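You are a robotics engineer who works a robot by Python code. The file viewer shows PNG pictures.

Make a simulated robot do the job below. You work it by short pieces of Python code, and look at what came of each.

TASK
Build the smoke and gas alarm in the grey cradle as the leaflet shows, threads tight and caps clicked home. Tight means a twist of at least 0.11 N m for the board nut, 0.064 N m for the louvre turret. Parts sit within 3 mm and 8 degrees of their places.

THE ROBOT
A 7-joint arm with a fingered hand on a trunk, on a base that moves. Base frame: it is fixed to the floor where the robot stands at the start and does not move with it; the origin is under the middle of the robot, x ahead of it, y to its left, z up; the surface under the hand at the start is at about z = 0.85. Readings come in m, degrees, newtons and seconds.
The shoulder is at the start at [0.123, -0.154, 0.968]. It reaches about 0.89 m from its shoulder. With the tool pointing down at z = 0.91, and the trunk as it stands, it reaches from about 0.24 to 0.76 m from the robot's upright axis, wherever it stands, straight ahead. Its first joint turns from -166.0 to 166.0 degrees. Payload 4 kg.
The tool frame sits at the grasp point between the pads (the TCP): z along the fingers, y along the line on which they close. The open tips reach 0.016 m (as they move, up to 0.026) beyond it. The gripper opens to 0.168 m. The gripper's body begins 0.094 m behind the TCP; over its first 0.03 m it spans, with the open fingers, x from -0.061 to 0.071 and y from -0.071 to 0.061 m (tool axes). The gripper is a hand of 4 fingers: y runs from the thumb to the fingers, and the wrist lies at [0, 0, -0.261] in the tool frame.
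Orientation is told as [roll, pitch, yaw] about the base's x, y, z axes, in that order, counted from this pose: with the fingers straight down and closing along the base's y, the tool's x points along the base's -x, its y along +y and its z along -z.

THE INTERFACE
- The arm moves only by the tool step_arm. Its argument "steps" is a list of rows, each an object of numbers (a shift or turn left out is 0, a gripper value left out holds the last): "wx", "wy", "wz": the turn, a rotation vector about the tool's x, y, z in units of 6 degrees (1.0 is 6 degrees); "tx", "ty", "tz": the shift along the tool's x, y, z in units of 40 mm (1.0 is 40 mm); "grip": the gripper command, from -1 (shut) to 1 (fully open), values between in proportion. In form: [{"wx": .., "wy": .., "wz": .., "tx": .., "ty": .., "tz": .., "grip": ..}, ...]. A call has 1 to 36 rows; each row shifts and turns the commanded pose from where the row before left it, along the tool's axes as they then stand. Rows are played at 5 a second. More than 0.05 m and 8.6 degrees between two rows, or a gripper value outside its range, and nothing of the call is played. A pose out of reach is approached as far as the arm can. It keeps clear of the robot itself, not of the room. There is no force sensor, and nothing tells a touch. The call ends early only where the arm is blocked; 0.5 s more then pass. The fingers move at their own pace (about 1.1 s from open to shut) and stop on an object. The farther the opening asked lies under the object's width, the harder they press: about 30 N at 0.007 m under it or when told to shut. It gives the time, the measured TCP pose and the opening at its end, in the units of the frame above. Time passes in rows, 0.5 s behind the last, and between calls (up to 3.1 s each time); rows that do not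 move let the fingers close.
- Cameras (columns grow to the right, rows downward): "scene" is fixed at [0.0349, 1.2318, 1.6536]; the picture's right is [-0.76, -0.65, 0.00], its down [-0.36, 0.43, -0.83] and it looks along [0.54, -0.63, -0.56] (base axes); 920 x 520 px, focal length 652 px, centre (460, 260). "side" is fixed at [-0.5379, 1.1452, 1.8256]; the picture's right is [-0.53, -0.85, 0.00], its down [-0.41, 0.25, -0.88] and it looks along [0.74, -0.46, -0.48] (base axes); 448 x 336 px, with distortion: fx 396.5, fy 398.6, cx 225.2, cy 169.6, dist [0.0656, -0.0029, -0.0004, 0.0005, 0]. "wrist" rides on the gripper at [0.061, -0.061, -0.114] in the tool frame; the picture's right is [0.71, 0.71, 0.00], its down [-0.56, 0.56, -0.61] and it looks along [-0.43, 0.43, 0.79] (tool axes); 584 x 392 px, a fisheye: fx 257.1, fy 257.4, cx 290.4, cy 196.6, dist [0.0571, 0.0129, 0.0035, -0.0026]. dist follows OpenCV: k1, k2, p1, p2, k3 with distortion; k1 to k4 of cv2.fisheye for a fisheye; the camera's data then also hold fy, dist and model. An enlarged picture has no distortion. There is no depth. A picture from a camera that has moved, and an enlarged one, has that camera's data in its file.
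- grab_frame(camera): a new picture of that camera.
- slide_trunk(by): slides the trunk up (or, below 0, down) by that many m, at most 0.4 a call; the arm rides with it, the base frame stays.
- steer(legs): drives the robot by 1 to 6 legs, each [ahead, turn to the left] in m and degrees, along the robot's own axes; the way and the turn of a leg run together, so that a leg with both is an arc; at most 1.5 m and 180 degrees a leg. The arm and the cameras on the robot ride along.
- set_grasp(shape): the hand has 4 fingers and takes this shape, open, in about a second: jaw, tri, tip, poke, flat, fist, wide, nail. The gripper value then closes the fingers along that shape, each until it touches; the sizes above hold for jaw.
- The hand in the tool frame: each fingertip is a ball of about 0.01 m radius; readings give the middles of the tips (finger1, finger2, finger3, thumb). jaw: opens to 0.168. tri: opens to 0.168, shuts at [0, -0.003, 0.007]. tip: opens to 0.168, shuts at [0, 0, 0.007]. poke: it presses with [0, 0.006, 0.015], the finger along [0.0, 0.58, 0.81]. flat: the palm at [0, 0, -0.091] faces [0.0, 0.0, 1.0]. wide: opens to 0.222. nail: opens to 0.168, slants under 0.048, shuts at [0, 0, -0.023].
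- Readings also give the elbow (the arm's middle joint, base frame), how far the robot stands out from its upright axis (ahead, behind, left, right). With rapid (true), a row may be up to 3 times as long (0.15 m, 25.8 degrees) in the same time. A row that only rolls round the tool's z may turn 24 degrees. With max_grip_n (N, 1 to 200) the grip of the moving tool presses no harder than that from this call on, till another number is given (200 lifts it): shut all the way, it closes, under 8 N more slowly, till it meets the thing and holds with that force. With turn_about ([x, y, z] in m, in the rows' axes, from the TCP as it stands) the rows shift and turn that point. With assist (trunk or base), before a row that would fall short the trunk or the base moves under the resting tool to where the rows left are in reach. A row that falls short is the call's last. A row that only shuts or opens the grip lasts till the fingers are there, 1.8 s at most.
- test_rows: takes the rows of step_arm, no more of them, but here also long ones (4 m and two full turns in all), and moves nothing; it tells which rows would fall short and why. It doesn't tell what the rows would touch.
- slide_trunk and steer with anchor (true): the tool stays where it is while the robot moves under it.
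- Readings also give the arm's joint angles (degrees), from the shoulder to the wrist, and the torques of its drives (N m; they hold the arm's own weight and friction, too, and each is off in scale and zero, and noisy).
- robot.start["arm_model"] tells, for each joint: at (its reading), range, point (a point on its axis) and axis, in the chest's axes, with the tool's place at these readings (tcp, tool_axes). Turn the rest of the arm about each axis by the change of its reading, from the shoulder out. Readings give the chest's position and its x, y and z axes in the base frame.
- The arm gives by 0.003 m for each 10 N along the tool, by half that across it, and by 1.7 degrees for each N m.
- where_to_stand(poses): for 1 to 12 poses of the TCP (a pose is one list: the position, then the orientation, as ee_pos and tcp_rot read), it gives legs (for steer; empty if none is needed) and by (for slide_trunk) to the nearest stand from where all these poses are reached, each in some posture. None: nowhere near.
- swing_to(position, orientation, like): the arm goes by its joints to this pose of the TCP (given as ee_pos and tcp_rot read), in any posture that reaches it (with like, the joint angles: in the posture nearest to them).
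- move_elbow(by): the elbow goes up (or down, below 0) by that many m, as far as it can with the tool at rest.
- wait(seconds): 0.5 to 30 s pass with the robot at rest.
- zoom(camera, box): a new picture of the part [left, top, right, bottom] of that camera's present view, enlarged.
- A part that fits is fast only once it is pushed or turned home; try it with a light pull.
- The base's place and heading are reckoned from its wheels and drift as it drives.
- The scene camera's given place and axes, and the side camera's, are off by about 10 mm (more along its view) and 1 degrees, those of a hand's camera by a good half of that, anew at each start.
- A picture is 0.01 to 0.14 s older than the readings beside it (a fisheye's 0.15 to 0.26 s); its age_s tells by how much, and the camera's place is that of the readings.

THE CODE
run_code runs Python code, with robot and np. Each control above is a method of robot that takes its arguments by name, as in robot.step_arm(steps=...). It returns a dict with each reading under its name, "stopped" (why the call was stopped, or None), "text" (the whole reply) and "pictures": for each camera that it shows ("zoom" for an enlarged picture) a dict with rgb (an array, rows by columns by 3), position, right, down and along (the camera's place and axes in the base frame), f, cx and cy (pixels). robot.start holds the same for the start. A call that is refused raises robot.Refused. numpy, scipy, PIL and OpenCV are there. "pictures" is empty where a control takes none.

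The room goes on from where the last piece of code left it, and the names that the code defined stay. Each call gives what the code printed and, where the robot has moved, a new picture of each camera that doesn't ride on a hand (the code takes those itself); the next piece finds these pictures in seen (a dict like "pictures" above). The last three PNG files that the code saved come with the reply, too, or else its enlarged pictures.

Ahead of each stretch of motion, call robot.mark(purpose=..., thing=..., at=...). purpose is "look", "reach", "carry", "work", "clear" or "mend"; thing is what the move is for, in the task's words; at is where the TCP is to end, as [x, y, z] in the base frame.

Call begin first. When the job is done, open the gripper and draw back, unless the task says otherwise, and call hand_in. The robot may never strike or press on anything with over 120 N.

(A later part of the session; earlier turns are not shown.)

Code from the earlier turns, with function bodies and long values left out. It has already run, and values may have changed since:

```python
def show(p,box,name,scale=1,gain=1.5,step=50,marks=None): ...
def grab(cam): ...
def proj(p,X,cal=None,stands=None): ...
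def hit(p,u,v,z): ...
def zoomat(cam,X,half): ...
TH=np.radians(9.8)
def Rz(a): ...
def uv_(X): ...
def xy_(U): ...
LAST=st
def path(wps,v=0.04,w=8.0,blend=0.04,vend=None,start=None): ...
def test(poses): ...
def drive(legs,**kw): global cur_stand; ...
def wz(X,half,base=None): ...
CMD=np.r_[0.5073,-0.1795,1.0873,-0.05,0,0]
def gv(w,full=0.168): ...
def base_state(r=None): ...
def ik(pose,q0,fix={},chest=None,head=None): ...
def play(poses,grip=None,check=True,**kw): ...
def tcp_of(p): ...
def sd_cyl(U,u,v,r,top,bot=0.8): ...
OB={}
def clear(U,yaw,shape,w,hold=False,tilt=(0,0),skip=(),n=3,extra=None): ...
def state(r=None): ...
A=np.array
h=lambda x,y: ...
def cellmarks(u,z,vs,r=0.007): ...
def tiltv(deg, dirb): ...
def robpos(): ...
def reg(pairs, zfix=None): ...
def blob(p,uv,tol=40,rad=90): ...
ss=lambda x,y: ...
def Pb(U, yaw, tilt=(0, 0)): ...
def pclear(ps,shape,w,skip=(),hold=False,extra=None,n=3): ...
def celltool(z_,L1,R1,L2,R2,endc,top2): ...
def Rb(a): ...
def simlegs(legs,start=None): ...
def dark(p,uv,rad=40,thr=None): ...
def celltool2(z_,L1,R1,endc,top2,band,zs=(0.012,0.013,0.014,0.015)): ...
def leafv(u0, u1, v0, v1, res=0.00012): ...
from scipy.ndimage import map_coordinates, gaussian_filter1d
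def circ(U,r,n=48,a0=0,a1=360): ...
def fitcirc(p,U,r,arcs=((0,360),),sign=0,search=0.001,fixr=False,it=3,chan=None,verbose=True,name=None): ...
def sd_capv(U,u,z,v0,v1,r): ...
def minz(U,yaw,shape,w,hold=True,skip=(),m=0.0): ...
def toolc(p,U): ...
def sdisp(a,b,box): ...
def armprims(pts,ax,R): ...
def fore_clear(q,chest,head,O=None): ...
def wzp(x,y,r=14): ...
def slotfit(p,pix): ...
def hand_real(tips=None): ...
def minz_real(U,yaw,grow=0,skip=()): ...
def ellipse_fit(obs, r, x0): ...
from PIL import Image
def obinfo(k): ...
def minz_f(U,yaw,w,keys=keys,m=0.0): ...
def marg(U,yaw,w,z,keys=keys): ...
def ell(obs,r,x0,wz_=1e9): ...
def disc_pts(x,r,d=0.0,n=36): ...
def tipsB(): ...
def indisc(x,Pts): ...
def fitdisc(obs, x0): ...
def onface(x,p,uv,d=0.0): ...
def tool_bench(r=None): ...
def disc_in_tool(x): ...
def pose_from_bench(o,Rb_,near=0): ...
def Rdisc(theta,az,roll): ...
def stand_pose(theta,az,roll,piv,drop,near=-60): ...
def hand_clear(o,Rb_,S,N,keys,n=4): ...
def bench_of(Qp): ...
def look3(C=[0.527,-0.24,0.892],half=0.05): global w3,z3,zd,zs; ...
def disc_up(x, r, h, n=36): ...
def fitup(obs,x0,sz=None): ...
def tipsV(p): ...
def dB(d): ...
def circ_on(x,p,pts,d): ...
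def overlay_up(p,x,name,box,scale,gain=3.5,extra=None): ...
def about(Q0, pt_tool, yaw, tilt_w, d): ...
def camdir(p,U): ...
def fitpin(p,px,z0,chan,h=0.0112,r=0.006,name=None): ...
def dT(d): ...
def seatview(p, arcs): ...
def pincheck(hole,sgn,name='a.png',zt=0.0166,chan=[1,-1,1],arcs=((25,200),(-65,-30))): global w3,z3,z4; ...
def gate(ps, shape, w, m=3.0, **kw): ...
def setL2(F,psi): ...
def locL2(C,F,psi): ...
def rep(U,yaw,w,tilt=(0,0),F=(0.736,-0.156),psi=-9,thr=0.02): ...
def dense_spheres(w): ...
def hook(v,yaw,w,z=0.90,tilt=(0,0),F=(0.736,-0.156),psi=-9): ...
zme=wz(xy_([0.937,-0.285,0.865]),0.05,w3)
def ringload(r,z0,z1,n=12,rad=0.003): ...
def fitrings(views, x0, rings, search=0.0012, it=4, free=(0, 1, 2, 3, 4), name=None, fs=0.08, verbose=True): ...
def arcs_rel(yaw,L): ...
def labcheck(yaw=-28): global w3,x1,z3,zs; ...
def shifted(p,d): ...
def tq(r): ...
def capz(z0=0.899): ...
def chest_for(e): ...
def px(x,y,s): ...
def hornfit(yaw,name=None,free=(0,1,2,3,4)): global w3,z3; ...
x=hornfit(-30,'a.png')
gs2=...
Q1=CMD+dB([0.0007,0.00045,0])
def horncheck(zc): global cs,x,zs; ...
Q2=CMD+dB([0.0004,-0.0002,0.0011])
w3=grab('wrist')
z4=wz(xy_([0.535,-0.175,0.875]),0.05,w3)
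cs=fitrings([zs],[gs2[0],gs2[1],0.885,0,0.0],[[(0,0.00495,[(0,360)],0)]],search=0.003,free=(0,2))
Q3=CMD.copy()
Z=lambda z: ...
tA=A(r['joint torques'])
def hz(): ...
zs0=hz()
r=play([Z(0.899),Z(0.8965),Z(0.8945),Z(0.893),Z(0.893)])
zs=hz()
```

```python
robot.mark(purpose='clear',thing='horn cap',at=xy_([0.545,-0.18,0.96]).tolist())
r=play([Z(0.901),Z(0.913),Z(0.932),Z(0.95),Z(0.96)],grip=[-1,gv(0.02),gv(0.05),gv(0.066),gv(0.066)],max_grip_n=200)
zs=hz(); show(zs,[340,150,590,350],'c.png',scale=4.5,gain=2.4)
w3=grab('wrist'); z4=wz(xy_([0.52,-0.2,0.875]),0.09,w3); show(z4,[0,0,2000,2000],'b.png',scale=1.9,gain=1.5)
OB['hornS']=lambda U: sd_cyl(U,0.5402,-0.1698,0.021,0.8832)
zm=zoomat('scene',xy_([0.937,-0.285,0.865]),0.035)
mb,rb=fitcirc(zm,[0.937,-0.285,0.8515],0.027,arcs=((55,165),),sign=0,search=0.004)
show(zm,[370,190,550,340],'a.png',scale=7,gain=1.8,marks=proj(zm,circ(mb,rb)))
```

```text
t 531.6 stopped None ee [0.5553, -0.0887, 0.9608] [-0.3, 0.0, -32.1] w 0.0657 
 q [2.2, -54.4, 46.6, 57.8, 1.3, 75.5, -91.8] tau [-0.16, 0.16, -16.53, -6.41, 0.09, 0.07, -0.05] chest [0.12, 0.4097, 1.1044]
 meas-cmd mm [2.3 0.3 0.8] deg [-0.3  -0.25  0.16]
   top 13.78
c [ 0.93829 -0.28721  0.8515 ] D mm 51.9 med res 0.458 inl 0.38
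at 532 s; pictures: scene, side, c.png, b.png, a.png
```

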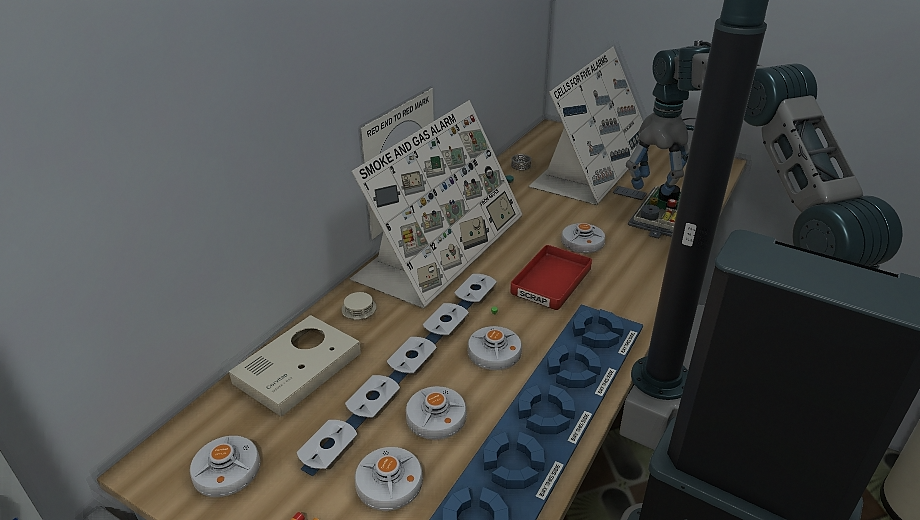

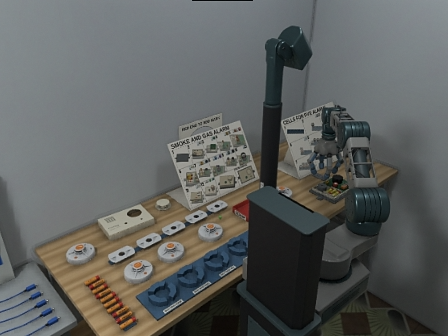

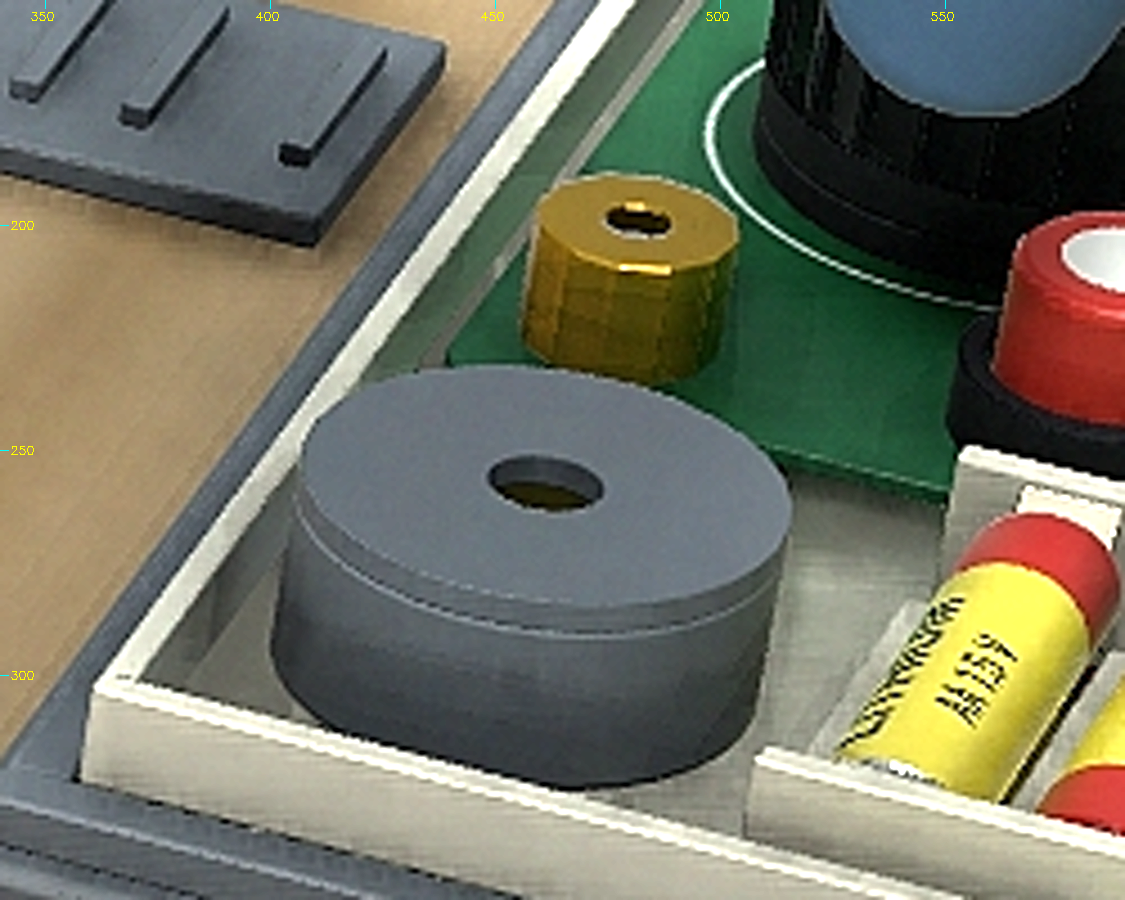

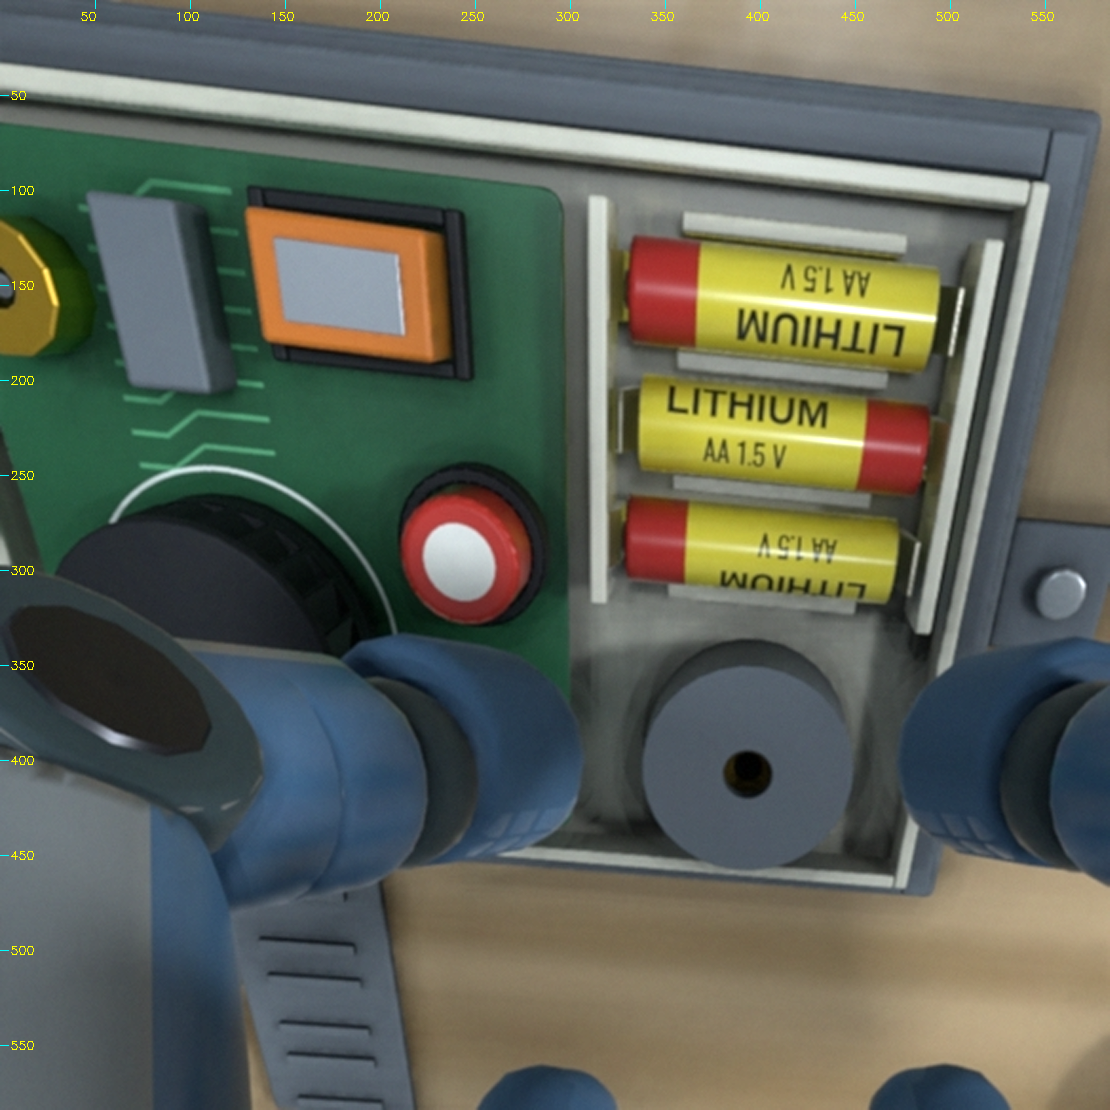

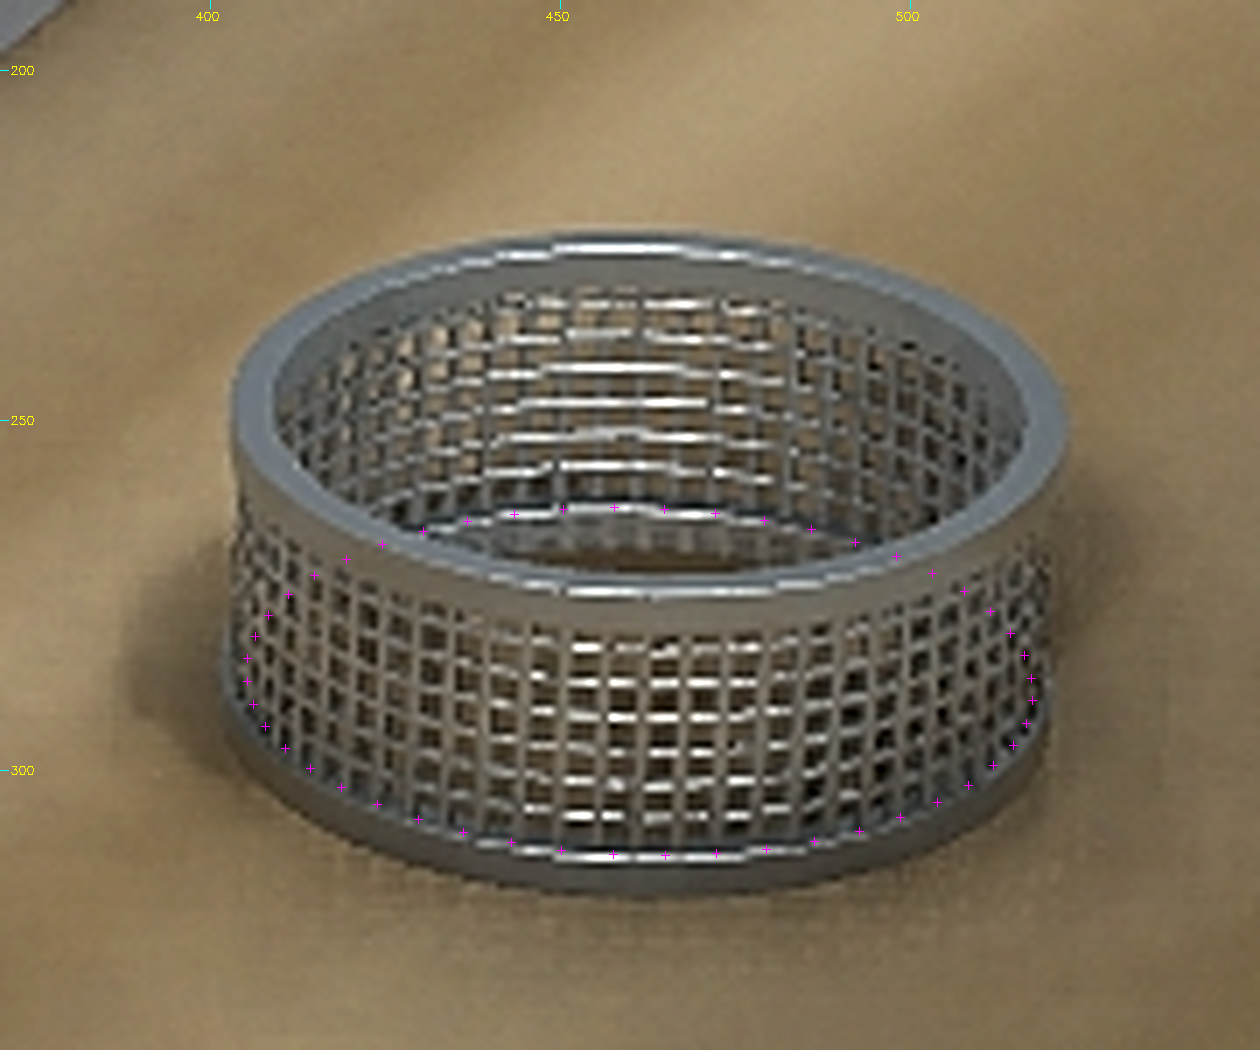

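```python
cs=fitrings([zs],[gs2[0],gs2[1],0.883,0,0.0],[[(0,0.00495,[(0,360)],0)]],search=0.002,free=(0,2)); print('horn top - ring',((cs[:3]-gs2[:3])*1000).round(2))
mb,rb=fitcirc(zm,[0.936,-0.2835,0.8515],0.0275,arcs=((55,165),),sign=1,search=0.0025,chan=(1,0,-1))
for z in (0.872,0.873,0.874):
    mt,rt=fitcirc(zm,[0.9365,-0.284,z],0.0275,arcs=((200,380),),sign=1,search=0.002,chan=(1,0,-1))
    mw,rw=fitcirc(zme,[0.9365,-0.284,z],0.0275,arcs=((215,300),),sign=1,search=0.004,chan=(1,0,-1))
mi,ri=fitcirc(zm,[0.9365,-0.284,0.873],0.0248,arcs=((0,50),(170,230)),sign=-1,search=0.001,chan=(1,0,-1))
mb2,_=fitcirc(zme,[0.9365,-0.284,0.8515],0.0275,arcs=((90,190),),sign=1,search=0.004,chan=(1,0,-1))
show(zme,[150,80,520,380],'a.png',scale=3,gain=1.4,marks=np.vstack([proj(zme,circ(mb2,_)),proj(zme,circ(np.r_[mb2[:2],0.873],0.0275))]))
```

```text
c [ 0.54078 -0.16882  0.88291] tilt deg [0. 0.] med 0.096 inl 0.72
horn top - ring [-0.05  0.   13.91]
c [ 0.93668 -0.28338  0.8515 ] D mm 56.22 med res 0.157 inl 0.49
c [ 0.93762 -0.28532  0.872  ] D mm 54.8 med res 0.097 inl 0.58
c [ 0.93748 -0.29327  0.872  ] D mm 42.36 med res 1.215 inl 0.17
c [ 0.93674 -0.28343  0.873  ] D mm 54.74 med res 0.135 inl 0.58
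c [ 0.937   -0.28835  0.873  ] D mm 48.42 med res 0.686 inl 0.24
c [ 0.93588 -0.2816   0.874  ] D mm 54.63 med res 0.13 inl 0.57
c [ 0.93748 -0.28453  0.874  ] D mm 54.1 med res 1.134 inl 0.24
c [ 0.93685 -0.28411  0.873  ] D mm 48.72 med res 0.168 inl 0.49
c [ 0.93719 -0.27849  0.8515 ] D mm 52.7 med res 0.057 inl 0.76
at 532 s; pictures: a.png
```

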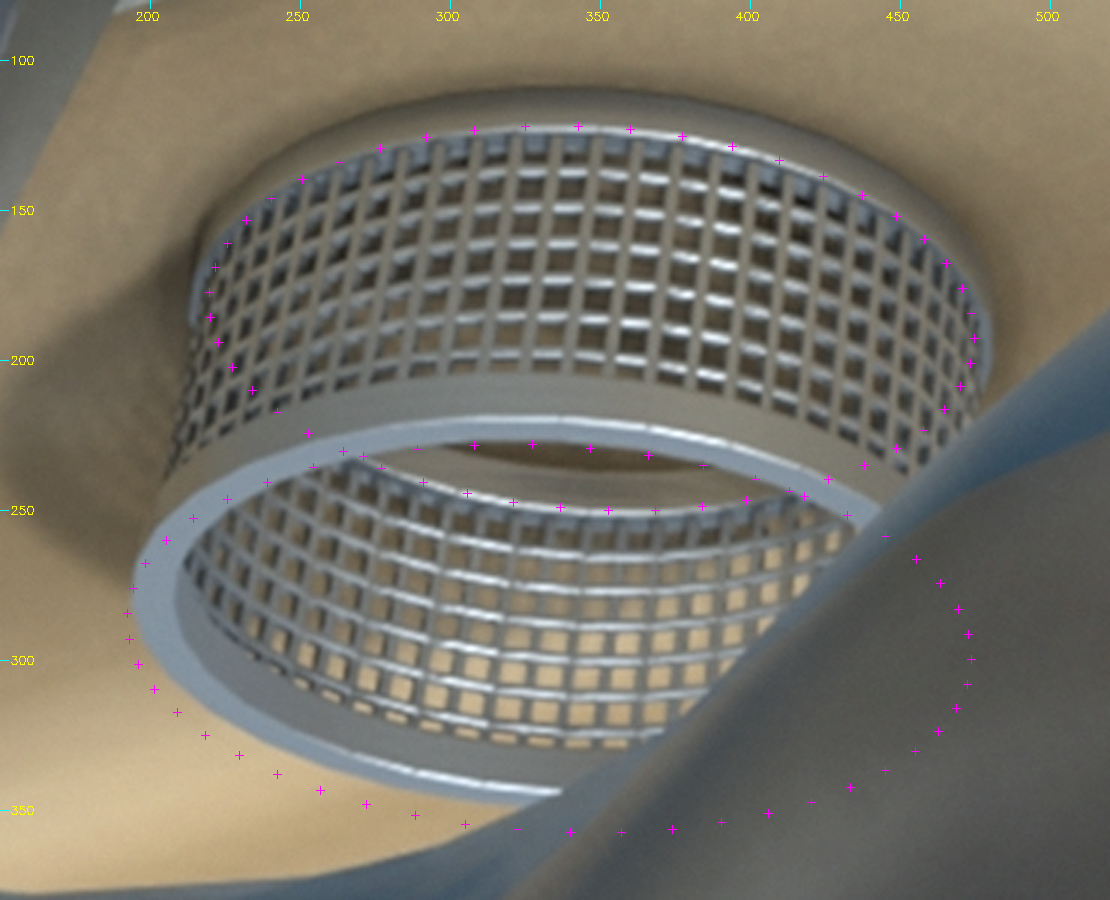

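```python
OB['mesh']=lambda U: sd_cyl(U,0.9355,-0.278,0.0275,0.873)
for legs in ([[0.545,-8],[0.16,100]],[[0.53,-8.5],[0.16,99]]): e=simlegs(legs)
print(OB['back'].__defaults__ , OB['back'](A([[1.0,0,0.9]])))
for yaw in (-125,-80,-50,-35,-20,10,40,55,70): print(yaw,clear([0.9355,-0.278,0.875],yaw,'jaw',0.068,skip=('mesh',),n=4))
for z in (0.8965,0.899):
  for yaw in (-34,-30,-27,-24,-20): print(z,yaw,clear([0.5243,-0.2668,z],yaw,'jaw',0.049,skip=('flange','boss','labS'),n=3))
```

```text
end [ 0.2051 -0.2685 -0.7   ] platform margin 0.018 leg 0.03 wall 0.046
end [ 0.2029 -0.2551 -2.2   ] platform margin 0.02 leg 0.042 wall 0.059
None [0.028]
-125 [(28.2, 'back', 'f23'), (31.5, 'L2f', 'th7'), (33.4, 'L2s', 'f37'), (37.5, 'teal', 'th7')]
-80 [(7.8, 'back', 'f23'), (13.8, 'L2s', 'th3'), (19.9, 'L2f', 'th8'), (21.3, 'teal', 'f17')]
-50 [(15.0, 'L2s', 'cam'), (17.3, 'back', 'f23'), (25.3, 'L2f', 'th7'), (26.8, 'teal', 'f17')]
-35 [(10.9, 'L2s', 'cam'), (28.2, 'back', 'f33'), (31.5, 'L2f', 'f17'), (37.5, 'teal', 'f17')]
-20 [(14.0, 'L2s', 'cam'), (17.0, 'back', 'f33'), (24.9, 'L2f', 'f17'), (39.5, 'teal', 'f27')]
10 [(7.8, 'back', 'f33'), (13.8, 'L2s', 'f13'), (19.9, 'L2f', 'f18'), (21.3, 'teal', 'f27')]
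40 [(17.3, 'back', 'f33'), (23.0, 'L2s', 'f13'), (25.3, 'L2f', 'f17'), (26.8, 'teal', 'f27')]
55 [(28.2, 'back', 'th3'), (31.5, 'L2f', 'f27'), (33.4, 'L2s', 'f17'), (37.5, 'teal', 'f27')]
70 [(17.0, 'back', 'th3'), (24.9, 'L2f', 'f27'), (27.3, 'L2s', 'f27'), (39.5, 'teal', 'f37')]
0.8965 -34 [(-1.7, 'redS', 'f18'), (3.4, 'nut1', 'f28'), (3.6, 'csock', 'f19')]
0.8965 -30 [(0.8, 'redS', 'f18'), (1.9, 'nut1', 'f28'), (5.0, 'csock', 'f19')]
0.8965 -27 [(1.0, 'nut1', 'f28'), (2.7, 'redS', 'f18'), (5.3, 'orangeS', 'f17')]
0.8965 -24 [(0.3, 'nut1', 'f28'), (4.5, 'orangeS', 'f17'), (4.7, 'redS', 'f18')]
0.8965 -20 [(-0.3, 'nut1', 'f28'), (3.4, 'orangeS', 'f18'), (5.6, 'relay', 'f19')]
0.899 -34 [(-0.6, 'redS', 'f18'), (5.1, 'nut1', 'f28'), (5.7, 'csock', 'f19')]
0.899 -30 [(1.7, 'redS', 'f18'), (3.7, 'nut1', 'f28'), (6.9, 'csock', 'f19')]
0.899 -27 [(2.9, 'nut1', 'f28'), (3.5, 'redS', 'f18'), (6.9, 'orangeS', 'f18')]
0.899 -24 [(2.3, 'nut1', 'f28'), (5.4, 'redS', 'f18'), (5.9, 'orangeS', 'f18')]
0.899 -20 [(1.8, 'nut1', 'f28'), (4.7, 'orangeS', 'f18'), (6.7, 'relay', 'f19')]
at 532 s; pictures: none, as the robot has not moved
```

```python
robot.mark(purpose='reach',thing='mesh ring',at=xy_([0.9355,-0.278,0.875]).tolist())
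r=drive([[0.53,-8.5],[0.16,99]],anchor=True); print(r['text'][-400:]); print(robpos(),bench_of(CMD)[0],CMD)
w3=grab('wrist'); show(w3,[0,0,584,392],'c.png',scale=2.4,gain=1.3)
```

```text
t 556.7 stopped None ee [0.5525, -0.0903, 0.9606] [0.2, 0.2, -31.6] w 0.0661 
 q [51.6, -104.6, -0.1, 127.2, -0.4, 52.8, 1.0] tau [0.64, -0.48, -7.46, -5.03, -0.15, 0.1, 0.02] chest [0.2289, -0.2235, 1.1026]
[0.2307, -0.2229, 6.2] [0.409, 0.255, 0.267, 0.267]
51.6, -104.6, -0.1, 127.2, -0.4, 52.8, 1.0]
joint torques: [0.64, -0.48, -7.46, -5.03, -0.15, 0.1, 0.02]
elbow: [0.4264, -0.3044, 1.365]
trunk travel left (down, up): [-0.587, 0.003]
robot x, y, heading: [0.2307, -0.2229, 6.2]
stands out: [0.409, 0.255, 0.267, 0.267]
chest position: [0.2289, -0.2235, 1.1026]
chest axes: [[0.9943, 0.1066, -0.0001], [-0.1066, 0.9943, 0.0001], [0.0001, -0.0001, 1.0]]
(array([ 0.2037, -0.26  ]), np.float64(-1.8)) [ 0.54084057 -0.17353283  0.9606    ] [  0.5525      -0.0903       0.9606     -31.60034907   0.27514249
   0.0655473 ]
at 557 s; pictures: scene, side, c.png
```

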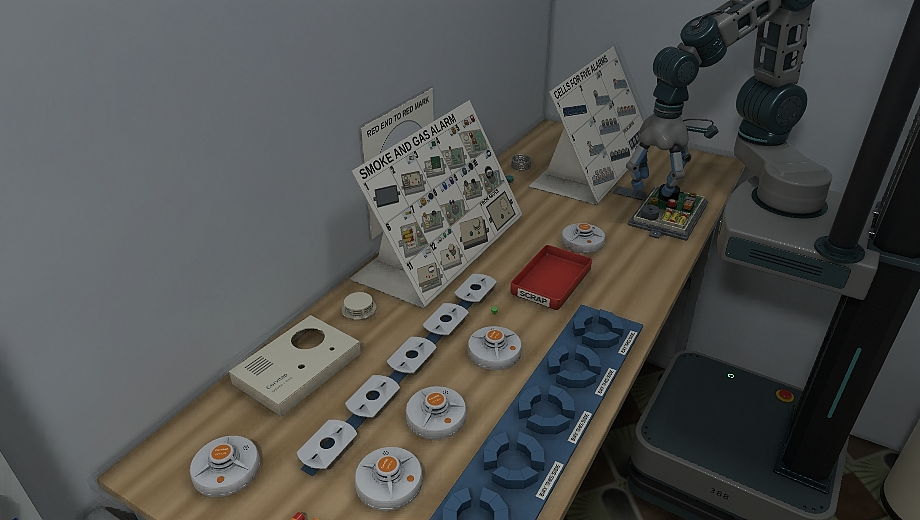

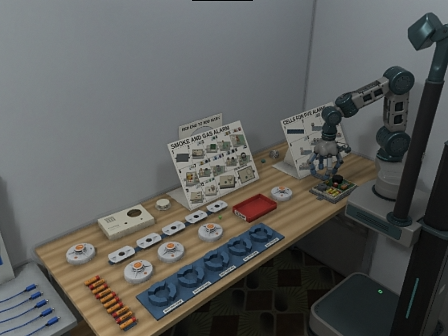

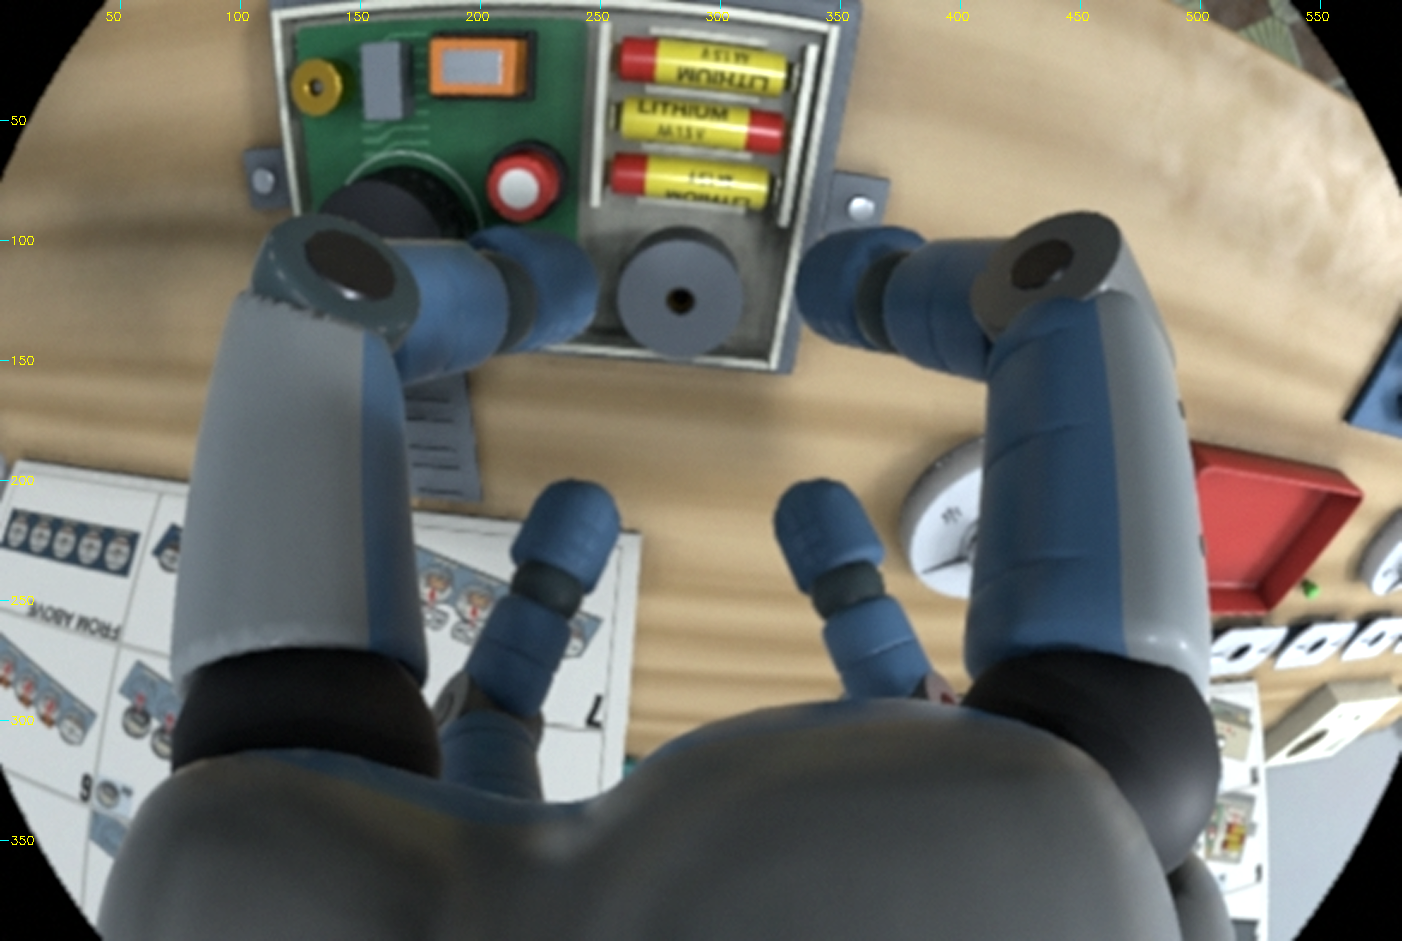

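```python
def cfit(U,r,half=0.02,**kw):
    p=wz(xy_(U),half,w3); c,_=fitcirc(p,U,r,**kw); return p,proj(p,xy_(c))
pairs=[]
g=lambda x,y,z: uv_(hit(w3,*px(x,y,2.4),z))
for true,c,r_,kw in (([0.5402,-0.1698,0.8829],g(680,301,0.8829),0.005,dict(sign=1,search=0.0012,arcs=((100,260),))),([0.5045,-0.222,0.890],g(518,187,0.89),0.006,dict(sign=-1,search=0.002,chan=(0,1,0))),([0.4743,-0.2906,0.884],g(316,87,0.884),0.0088,dict(sign=-1,search=0.002,chan=(1,-.5,-.5)))):
    p,q_=cfit(c,r_,**kw); pairs.append((xy_(true),p,q_))
pairs.append((xy_([0.670,-0.173,0.855]),w3,px(641,533,2.4))); pairs.append((xy_([0.6678,-0.593,0.855]),w3,px(14,461,2.4)))
reg(pairs)
ps=path([Pb([0.62,-0.21,1.09],0),Pb([0.75,-0.255,1.178],35),Pb([0.875,-0.274,1.17],55),Pb([0.928,-0.278,1.07],55),Pb([0.9355,-0.278,0.98],55),Pb([0.9355,-0.278,0.915],55)],v=0.034,w=7,blend=0.06)
print(len(ps)); gate(ps,'jaw',0.068,m=10,n=5); t=test(ps)
ch,hd=base_state(); q=A(LAST['joint angles'])
for Q in ps+[Pb([0.9355,-0.278,0.875],55)]:
    q,err=ik(Q,q,{4:0})
    if bench_of(Q)[0][0]>0.92: print(bench_of(Q)[0].round(3),q.round(0),round(err,1),fore_clear(q,ch,hd))
```

```text
c [ 0.54102 -0.17694  0.8829 ] D mm 9.87 med res 0.023 inl 0.98
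c [ 0.50489 -0.22818  0.89   ] D mm 11.89 med res 0.003 inl 1.0
c [ 0.47249 -0.29574  0.884  ] D mm 17.45 med res 0.074 inl 0.83
stand [  2.9 -13. ] 3.23 res [-0.4  1.1 -0.6 -0.4 -0.9  0.9  3.1 -0.9  0.9 -3.3]
[]
(array([ 0.2043, -0.2611]), np.float64(-0.37))
23
clearance [(26.1, 'L2', 'f18', 58), (28.2, 'back', 'th3', 83), (28.8, 'mesh', 'f29', 91), (46.4, 'L2s', 'f17', 91), (57.5, 'redS', 'th9', 0)]
every row is in reach
fingertips at the last pose, as now bent (base frame): [[0.931, -0.189, 0.907], [0.925, -0.129, 0.907], [0.984, -0.121, 0.907], [0.991, -0.182, 0.907]]
[ 0.929 -0.278  1.049] [  16.  -20.   52.   31.    0.   98. -132.] 0.0 [252, 142]
[ 0.932 -0.278  1.016] [  19.  -24.   52.   37.    0.   91. -131.] 0.0 [233, 121]
[ 0.935 -0.278  0.983] [  21.  -27.   53.   41.    0.   85. -130.] 0.0 [217, 99]
[ 0.936 -0.278  0.95 ] [  23.  -29.   55.   45.    0.   80. -130.] 0.0 [204, 75]
[ 0.936 -0.278  0.927] [  24.  -30.   56.   48.    0.   76. -130.] 0.0 [198, 58]
[ 0.936 -0.278  0.915] [  24.  -30.   57.   49.    0.   75. -129.] 0.0 [196, 50]
[ 0.936 -0.278  0.875] [  25.  -31.   60.   51.    0.   69. -129.] 0.0 [193, 21]
at 557 s; pictures: scene, side, 1550_zoom.png, 1551_zoom.png, 1552_zoom.png
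```

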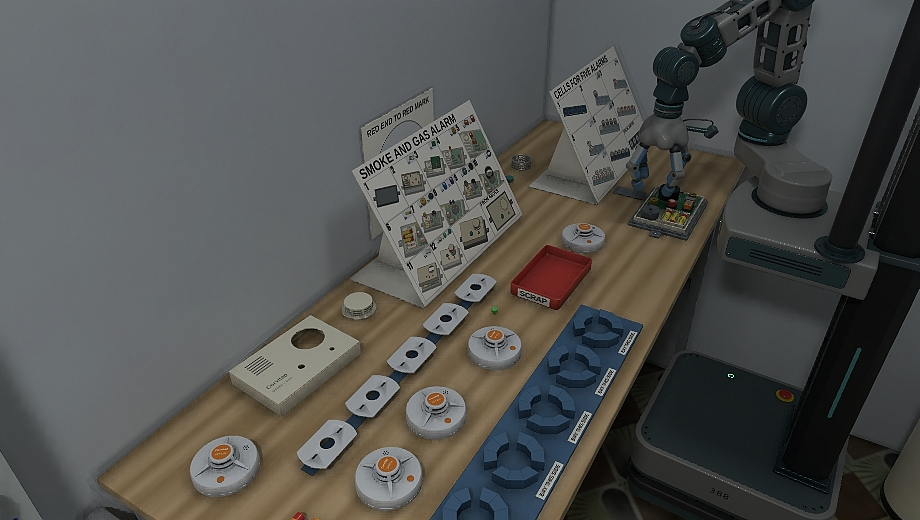

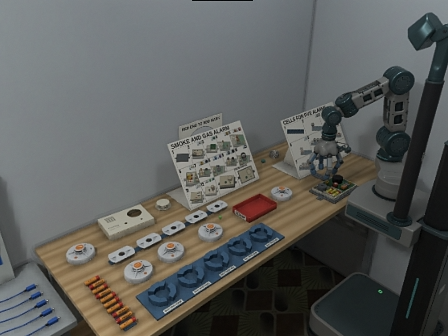

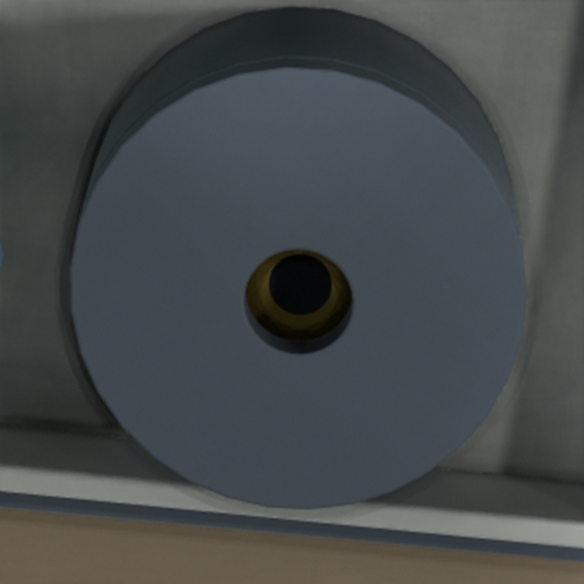

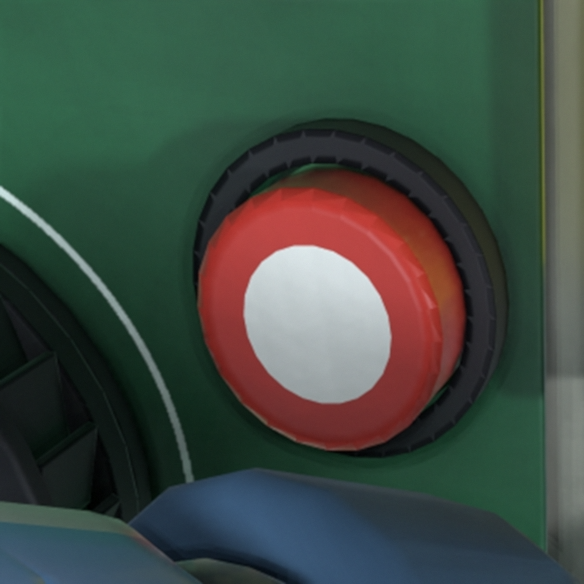

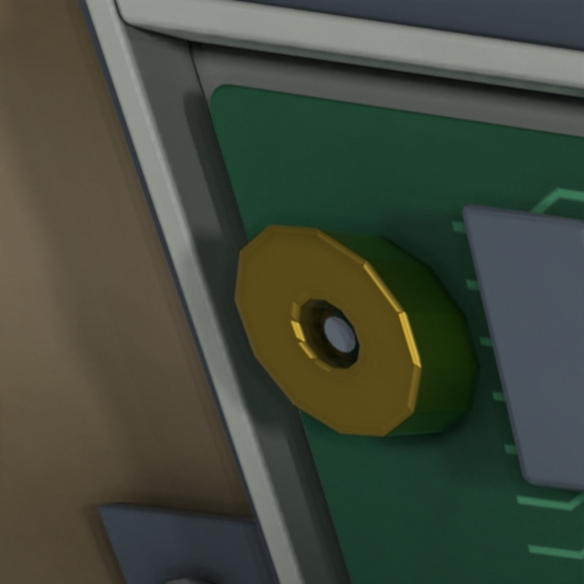

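```python
r=play(ps,grip=gv(0.068))
ch,hd=base_state(); q=A(LAST['joint angles']); print('fore now',fore_clear(q,ch,hd)); q2,err=ik(Pb([0.9355,-0.278,0.875],55),q,{0:q[0]}); print(q2.round(0),err,fore_clear(q2,ch,hd))
w3=grab('wrist'); show(w3,[0,0,584,392],'c.png',scale=2.4,gain=1.3)
z3=wz(xy_([0.9355,-0.278,0.865]),0.05,w3); show(z3,[0,0,2000,2000],'a.png',scale=1.8,gain=1.5)
zs=zoomat('scene',xy_([0.87,-0.278,1.05]),0.14); show(zs,[200,0,720,520],'b.png',scale=2,gain=1.6)
```

```text
t 562.3 stopped None ee [0.9571, -0.1545, 0.9135] [0.1, -0.1, 51.6] w 0.0677 
 q [18.3, -23.1, 53.0, 55.4, -0.1, 71.5, -130.6] tau [0.65, -0.23, -17.63, -5.8, 0.08, -0.14, 0.0] chest [0.2288, -0.2233, 1.1021]
 meas-cmd mm [-1.9  1.5 -1.5] deg [-0.17  0.14  0.02]
fore now [194, 53]
[  18.  -23.   57.   56.   -0.   67. -131.] 3.879836008024995e-06 [194, 25]
at 562 s; pictures: scene, side, c.png, a.png, b.png
```

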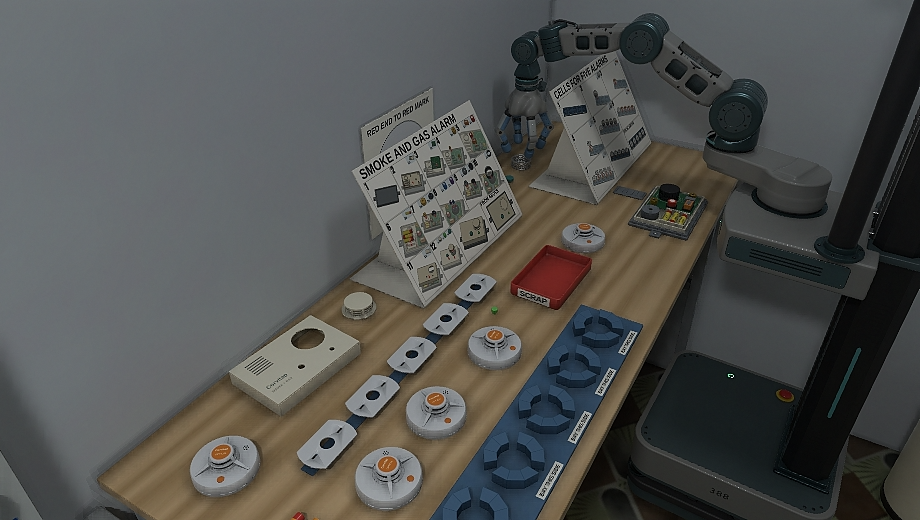

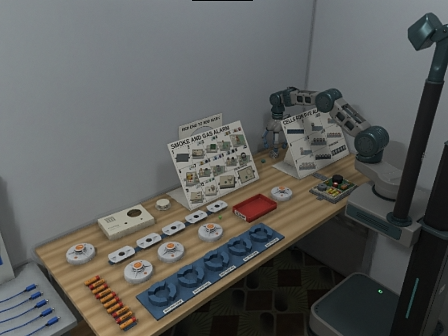

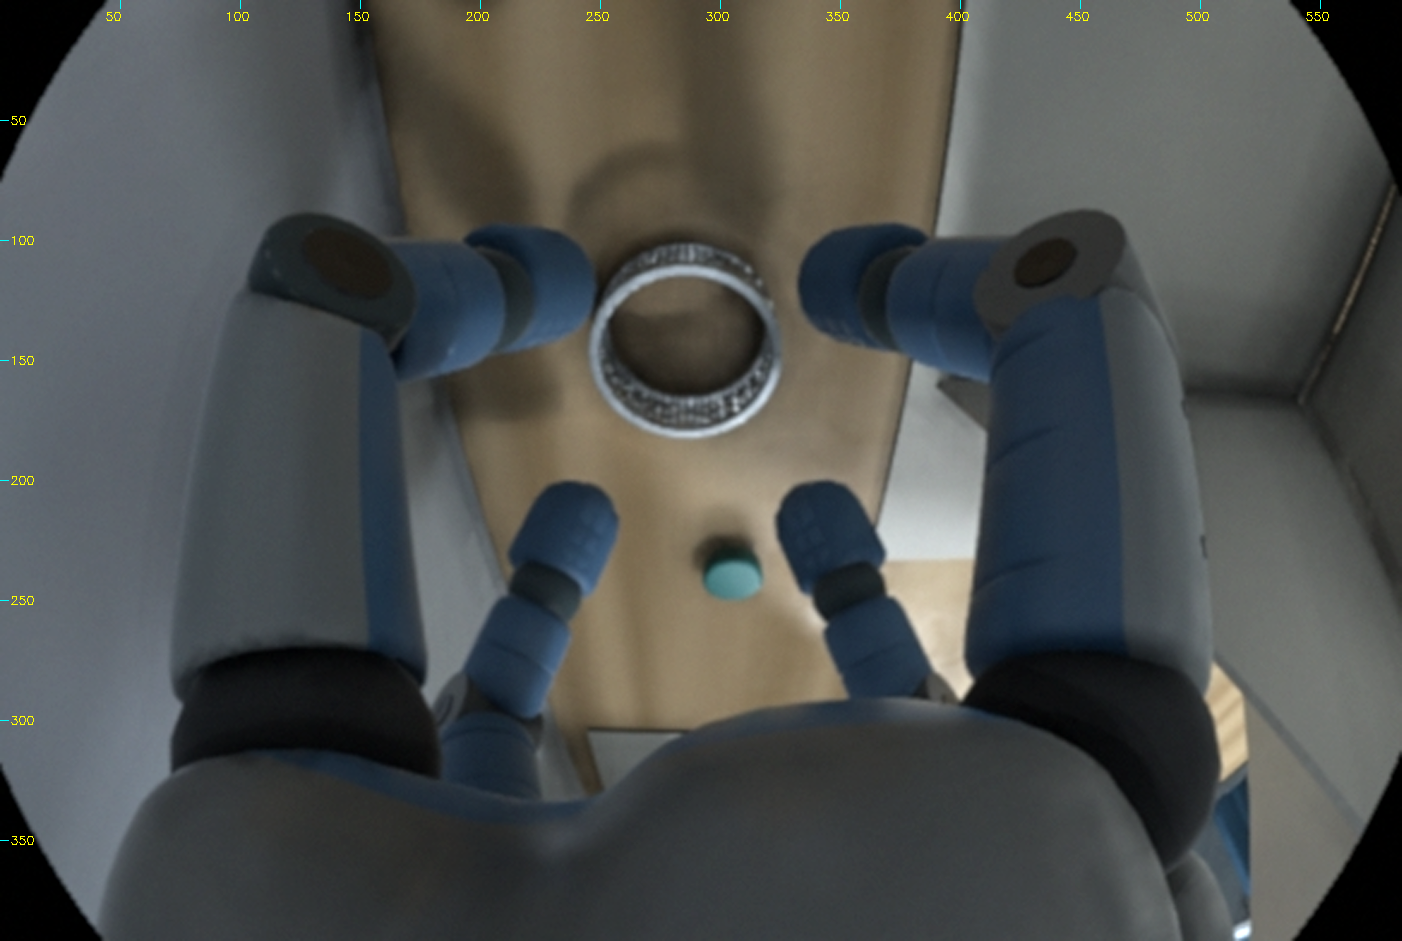

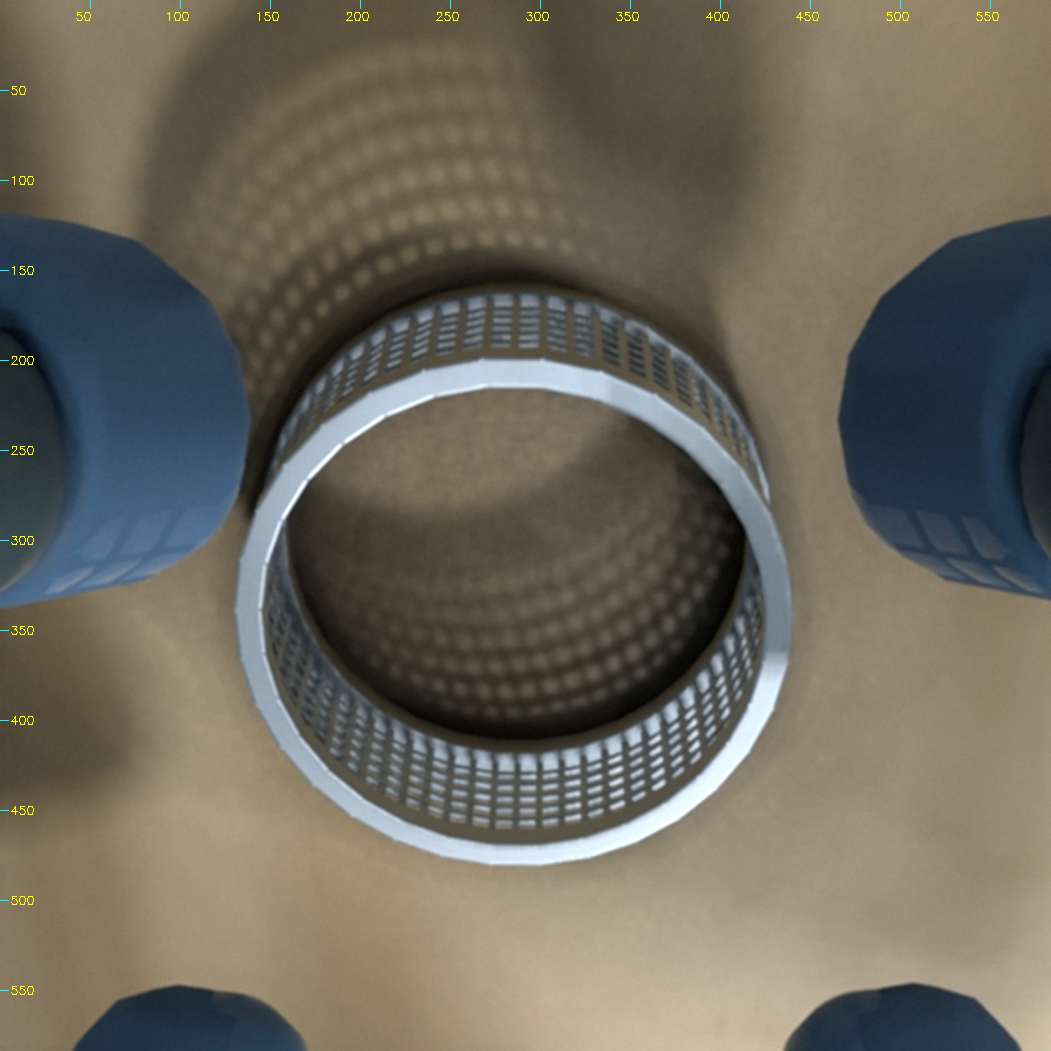

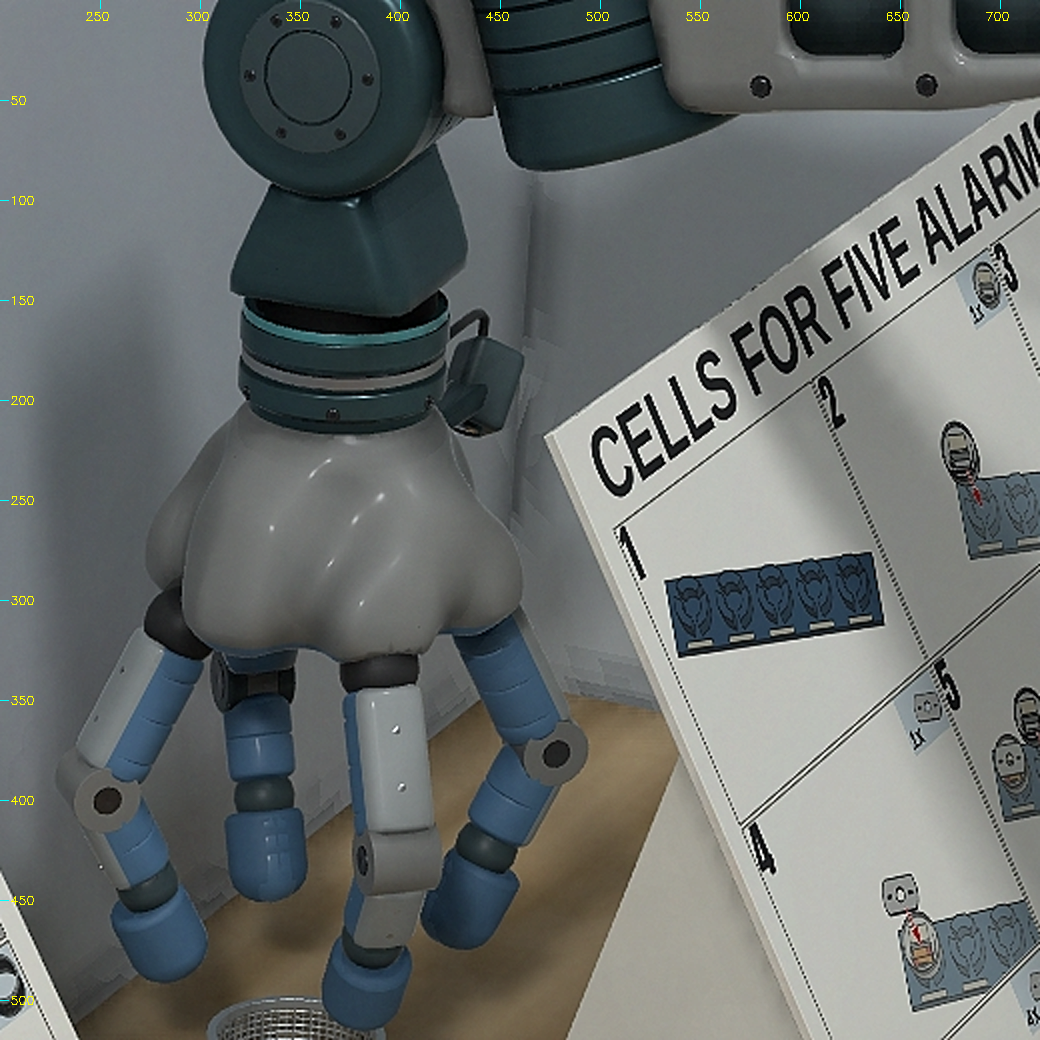

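```python
mt,ro=fitcirc(z3,[0.9375,-0.278,0.873],0.0274,sign=-1,search=0.003,chan=(0,0,1))
mi,ri=fitcirc(z3,mt,0.0248,sign=1,search=0.001,chan=(0,0,1))
mb,rb=fitcirc(z3,np.r_[mt[:2],0.8515],0.0248,arcs=((30,150),),sign=1,search=0.0015,fixr=False)
x=fitrings([z3],np.r_[mt,0,0],[[(0,0.0274,[(0,360)],-1,(0,0,1)),(0,0.0274*ri/ro,[(0,360)],1,(0,0,1))]],free=(0,1,2),name='a.png')
print('TCP',uv_(tcp_of(z3)[0]),'CMD',bench_of(CMD)[0])
zte2=wz(xy_([0.9165,-0.176,0.862]),0.025,w3); tt,rt=fitcirc(zte2,[0.9165,-0.176,0.8676],0.0105,arcs=((0,180),),sign=-1,search=0.004,chan=(-1,1,0),name='b.png')
wmesh=w3; zmesh=z3
```

```text
c [ 0.93664 -0.27927  0.873  ] D mm 54.02 med res 0.719 inl 0.15
c [ 0.93684 -0.27896  0.873  ] D mm 49.74 med res 0.147 inl 0.51
c [ 0.93761 -0.27786  0.8515 ] D mm 47.44 med res 0.128 inl 0.52
c [ 0.93696 -0.27901  0.87239] tilt deg [0. 0.] med 0.263 inl 0.36
TCP [ 0.9339269  -0.27651695  0.9139597 ] CMD [ 0.9355 -0.278   0.915 ]
c [ 0.92015 -0.17629  0.8676 ] D mm 22.92 med res 0.077 inl 0.97
at 562 s; pictures: a.png, b.png
```

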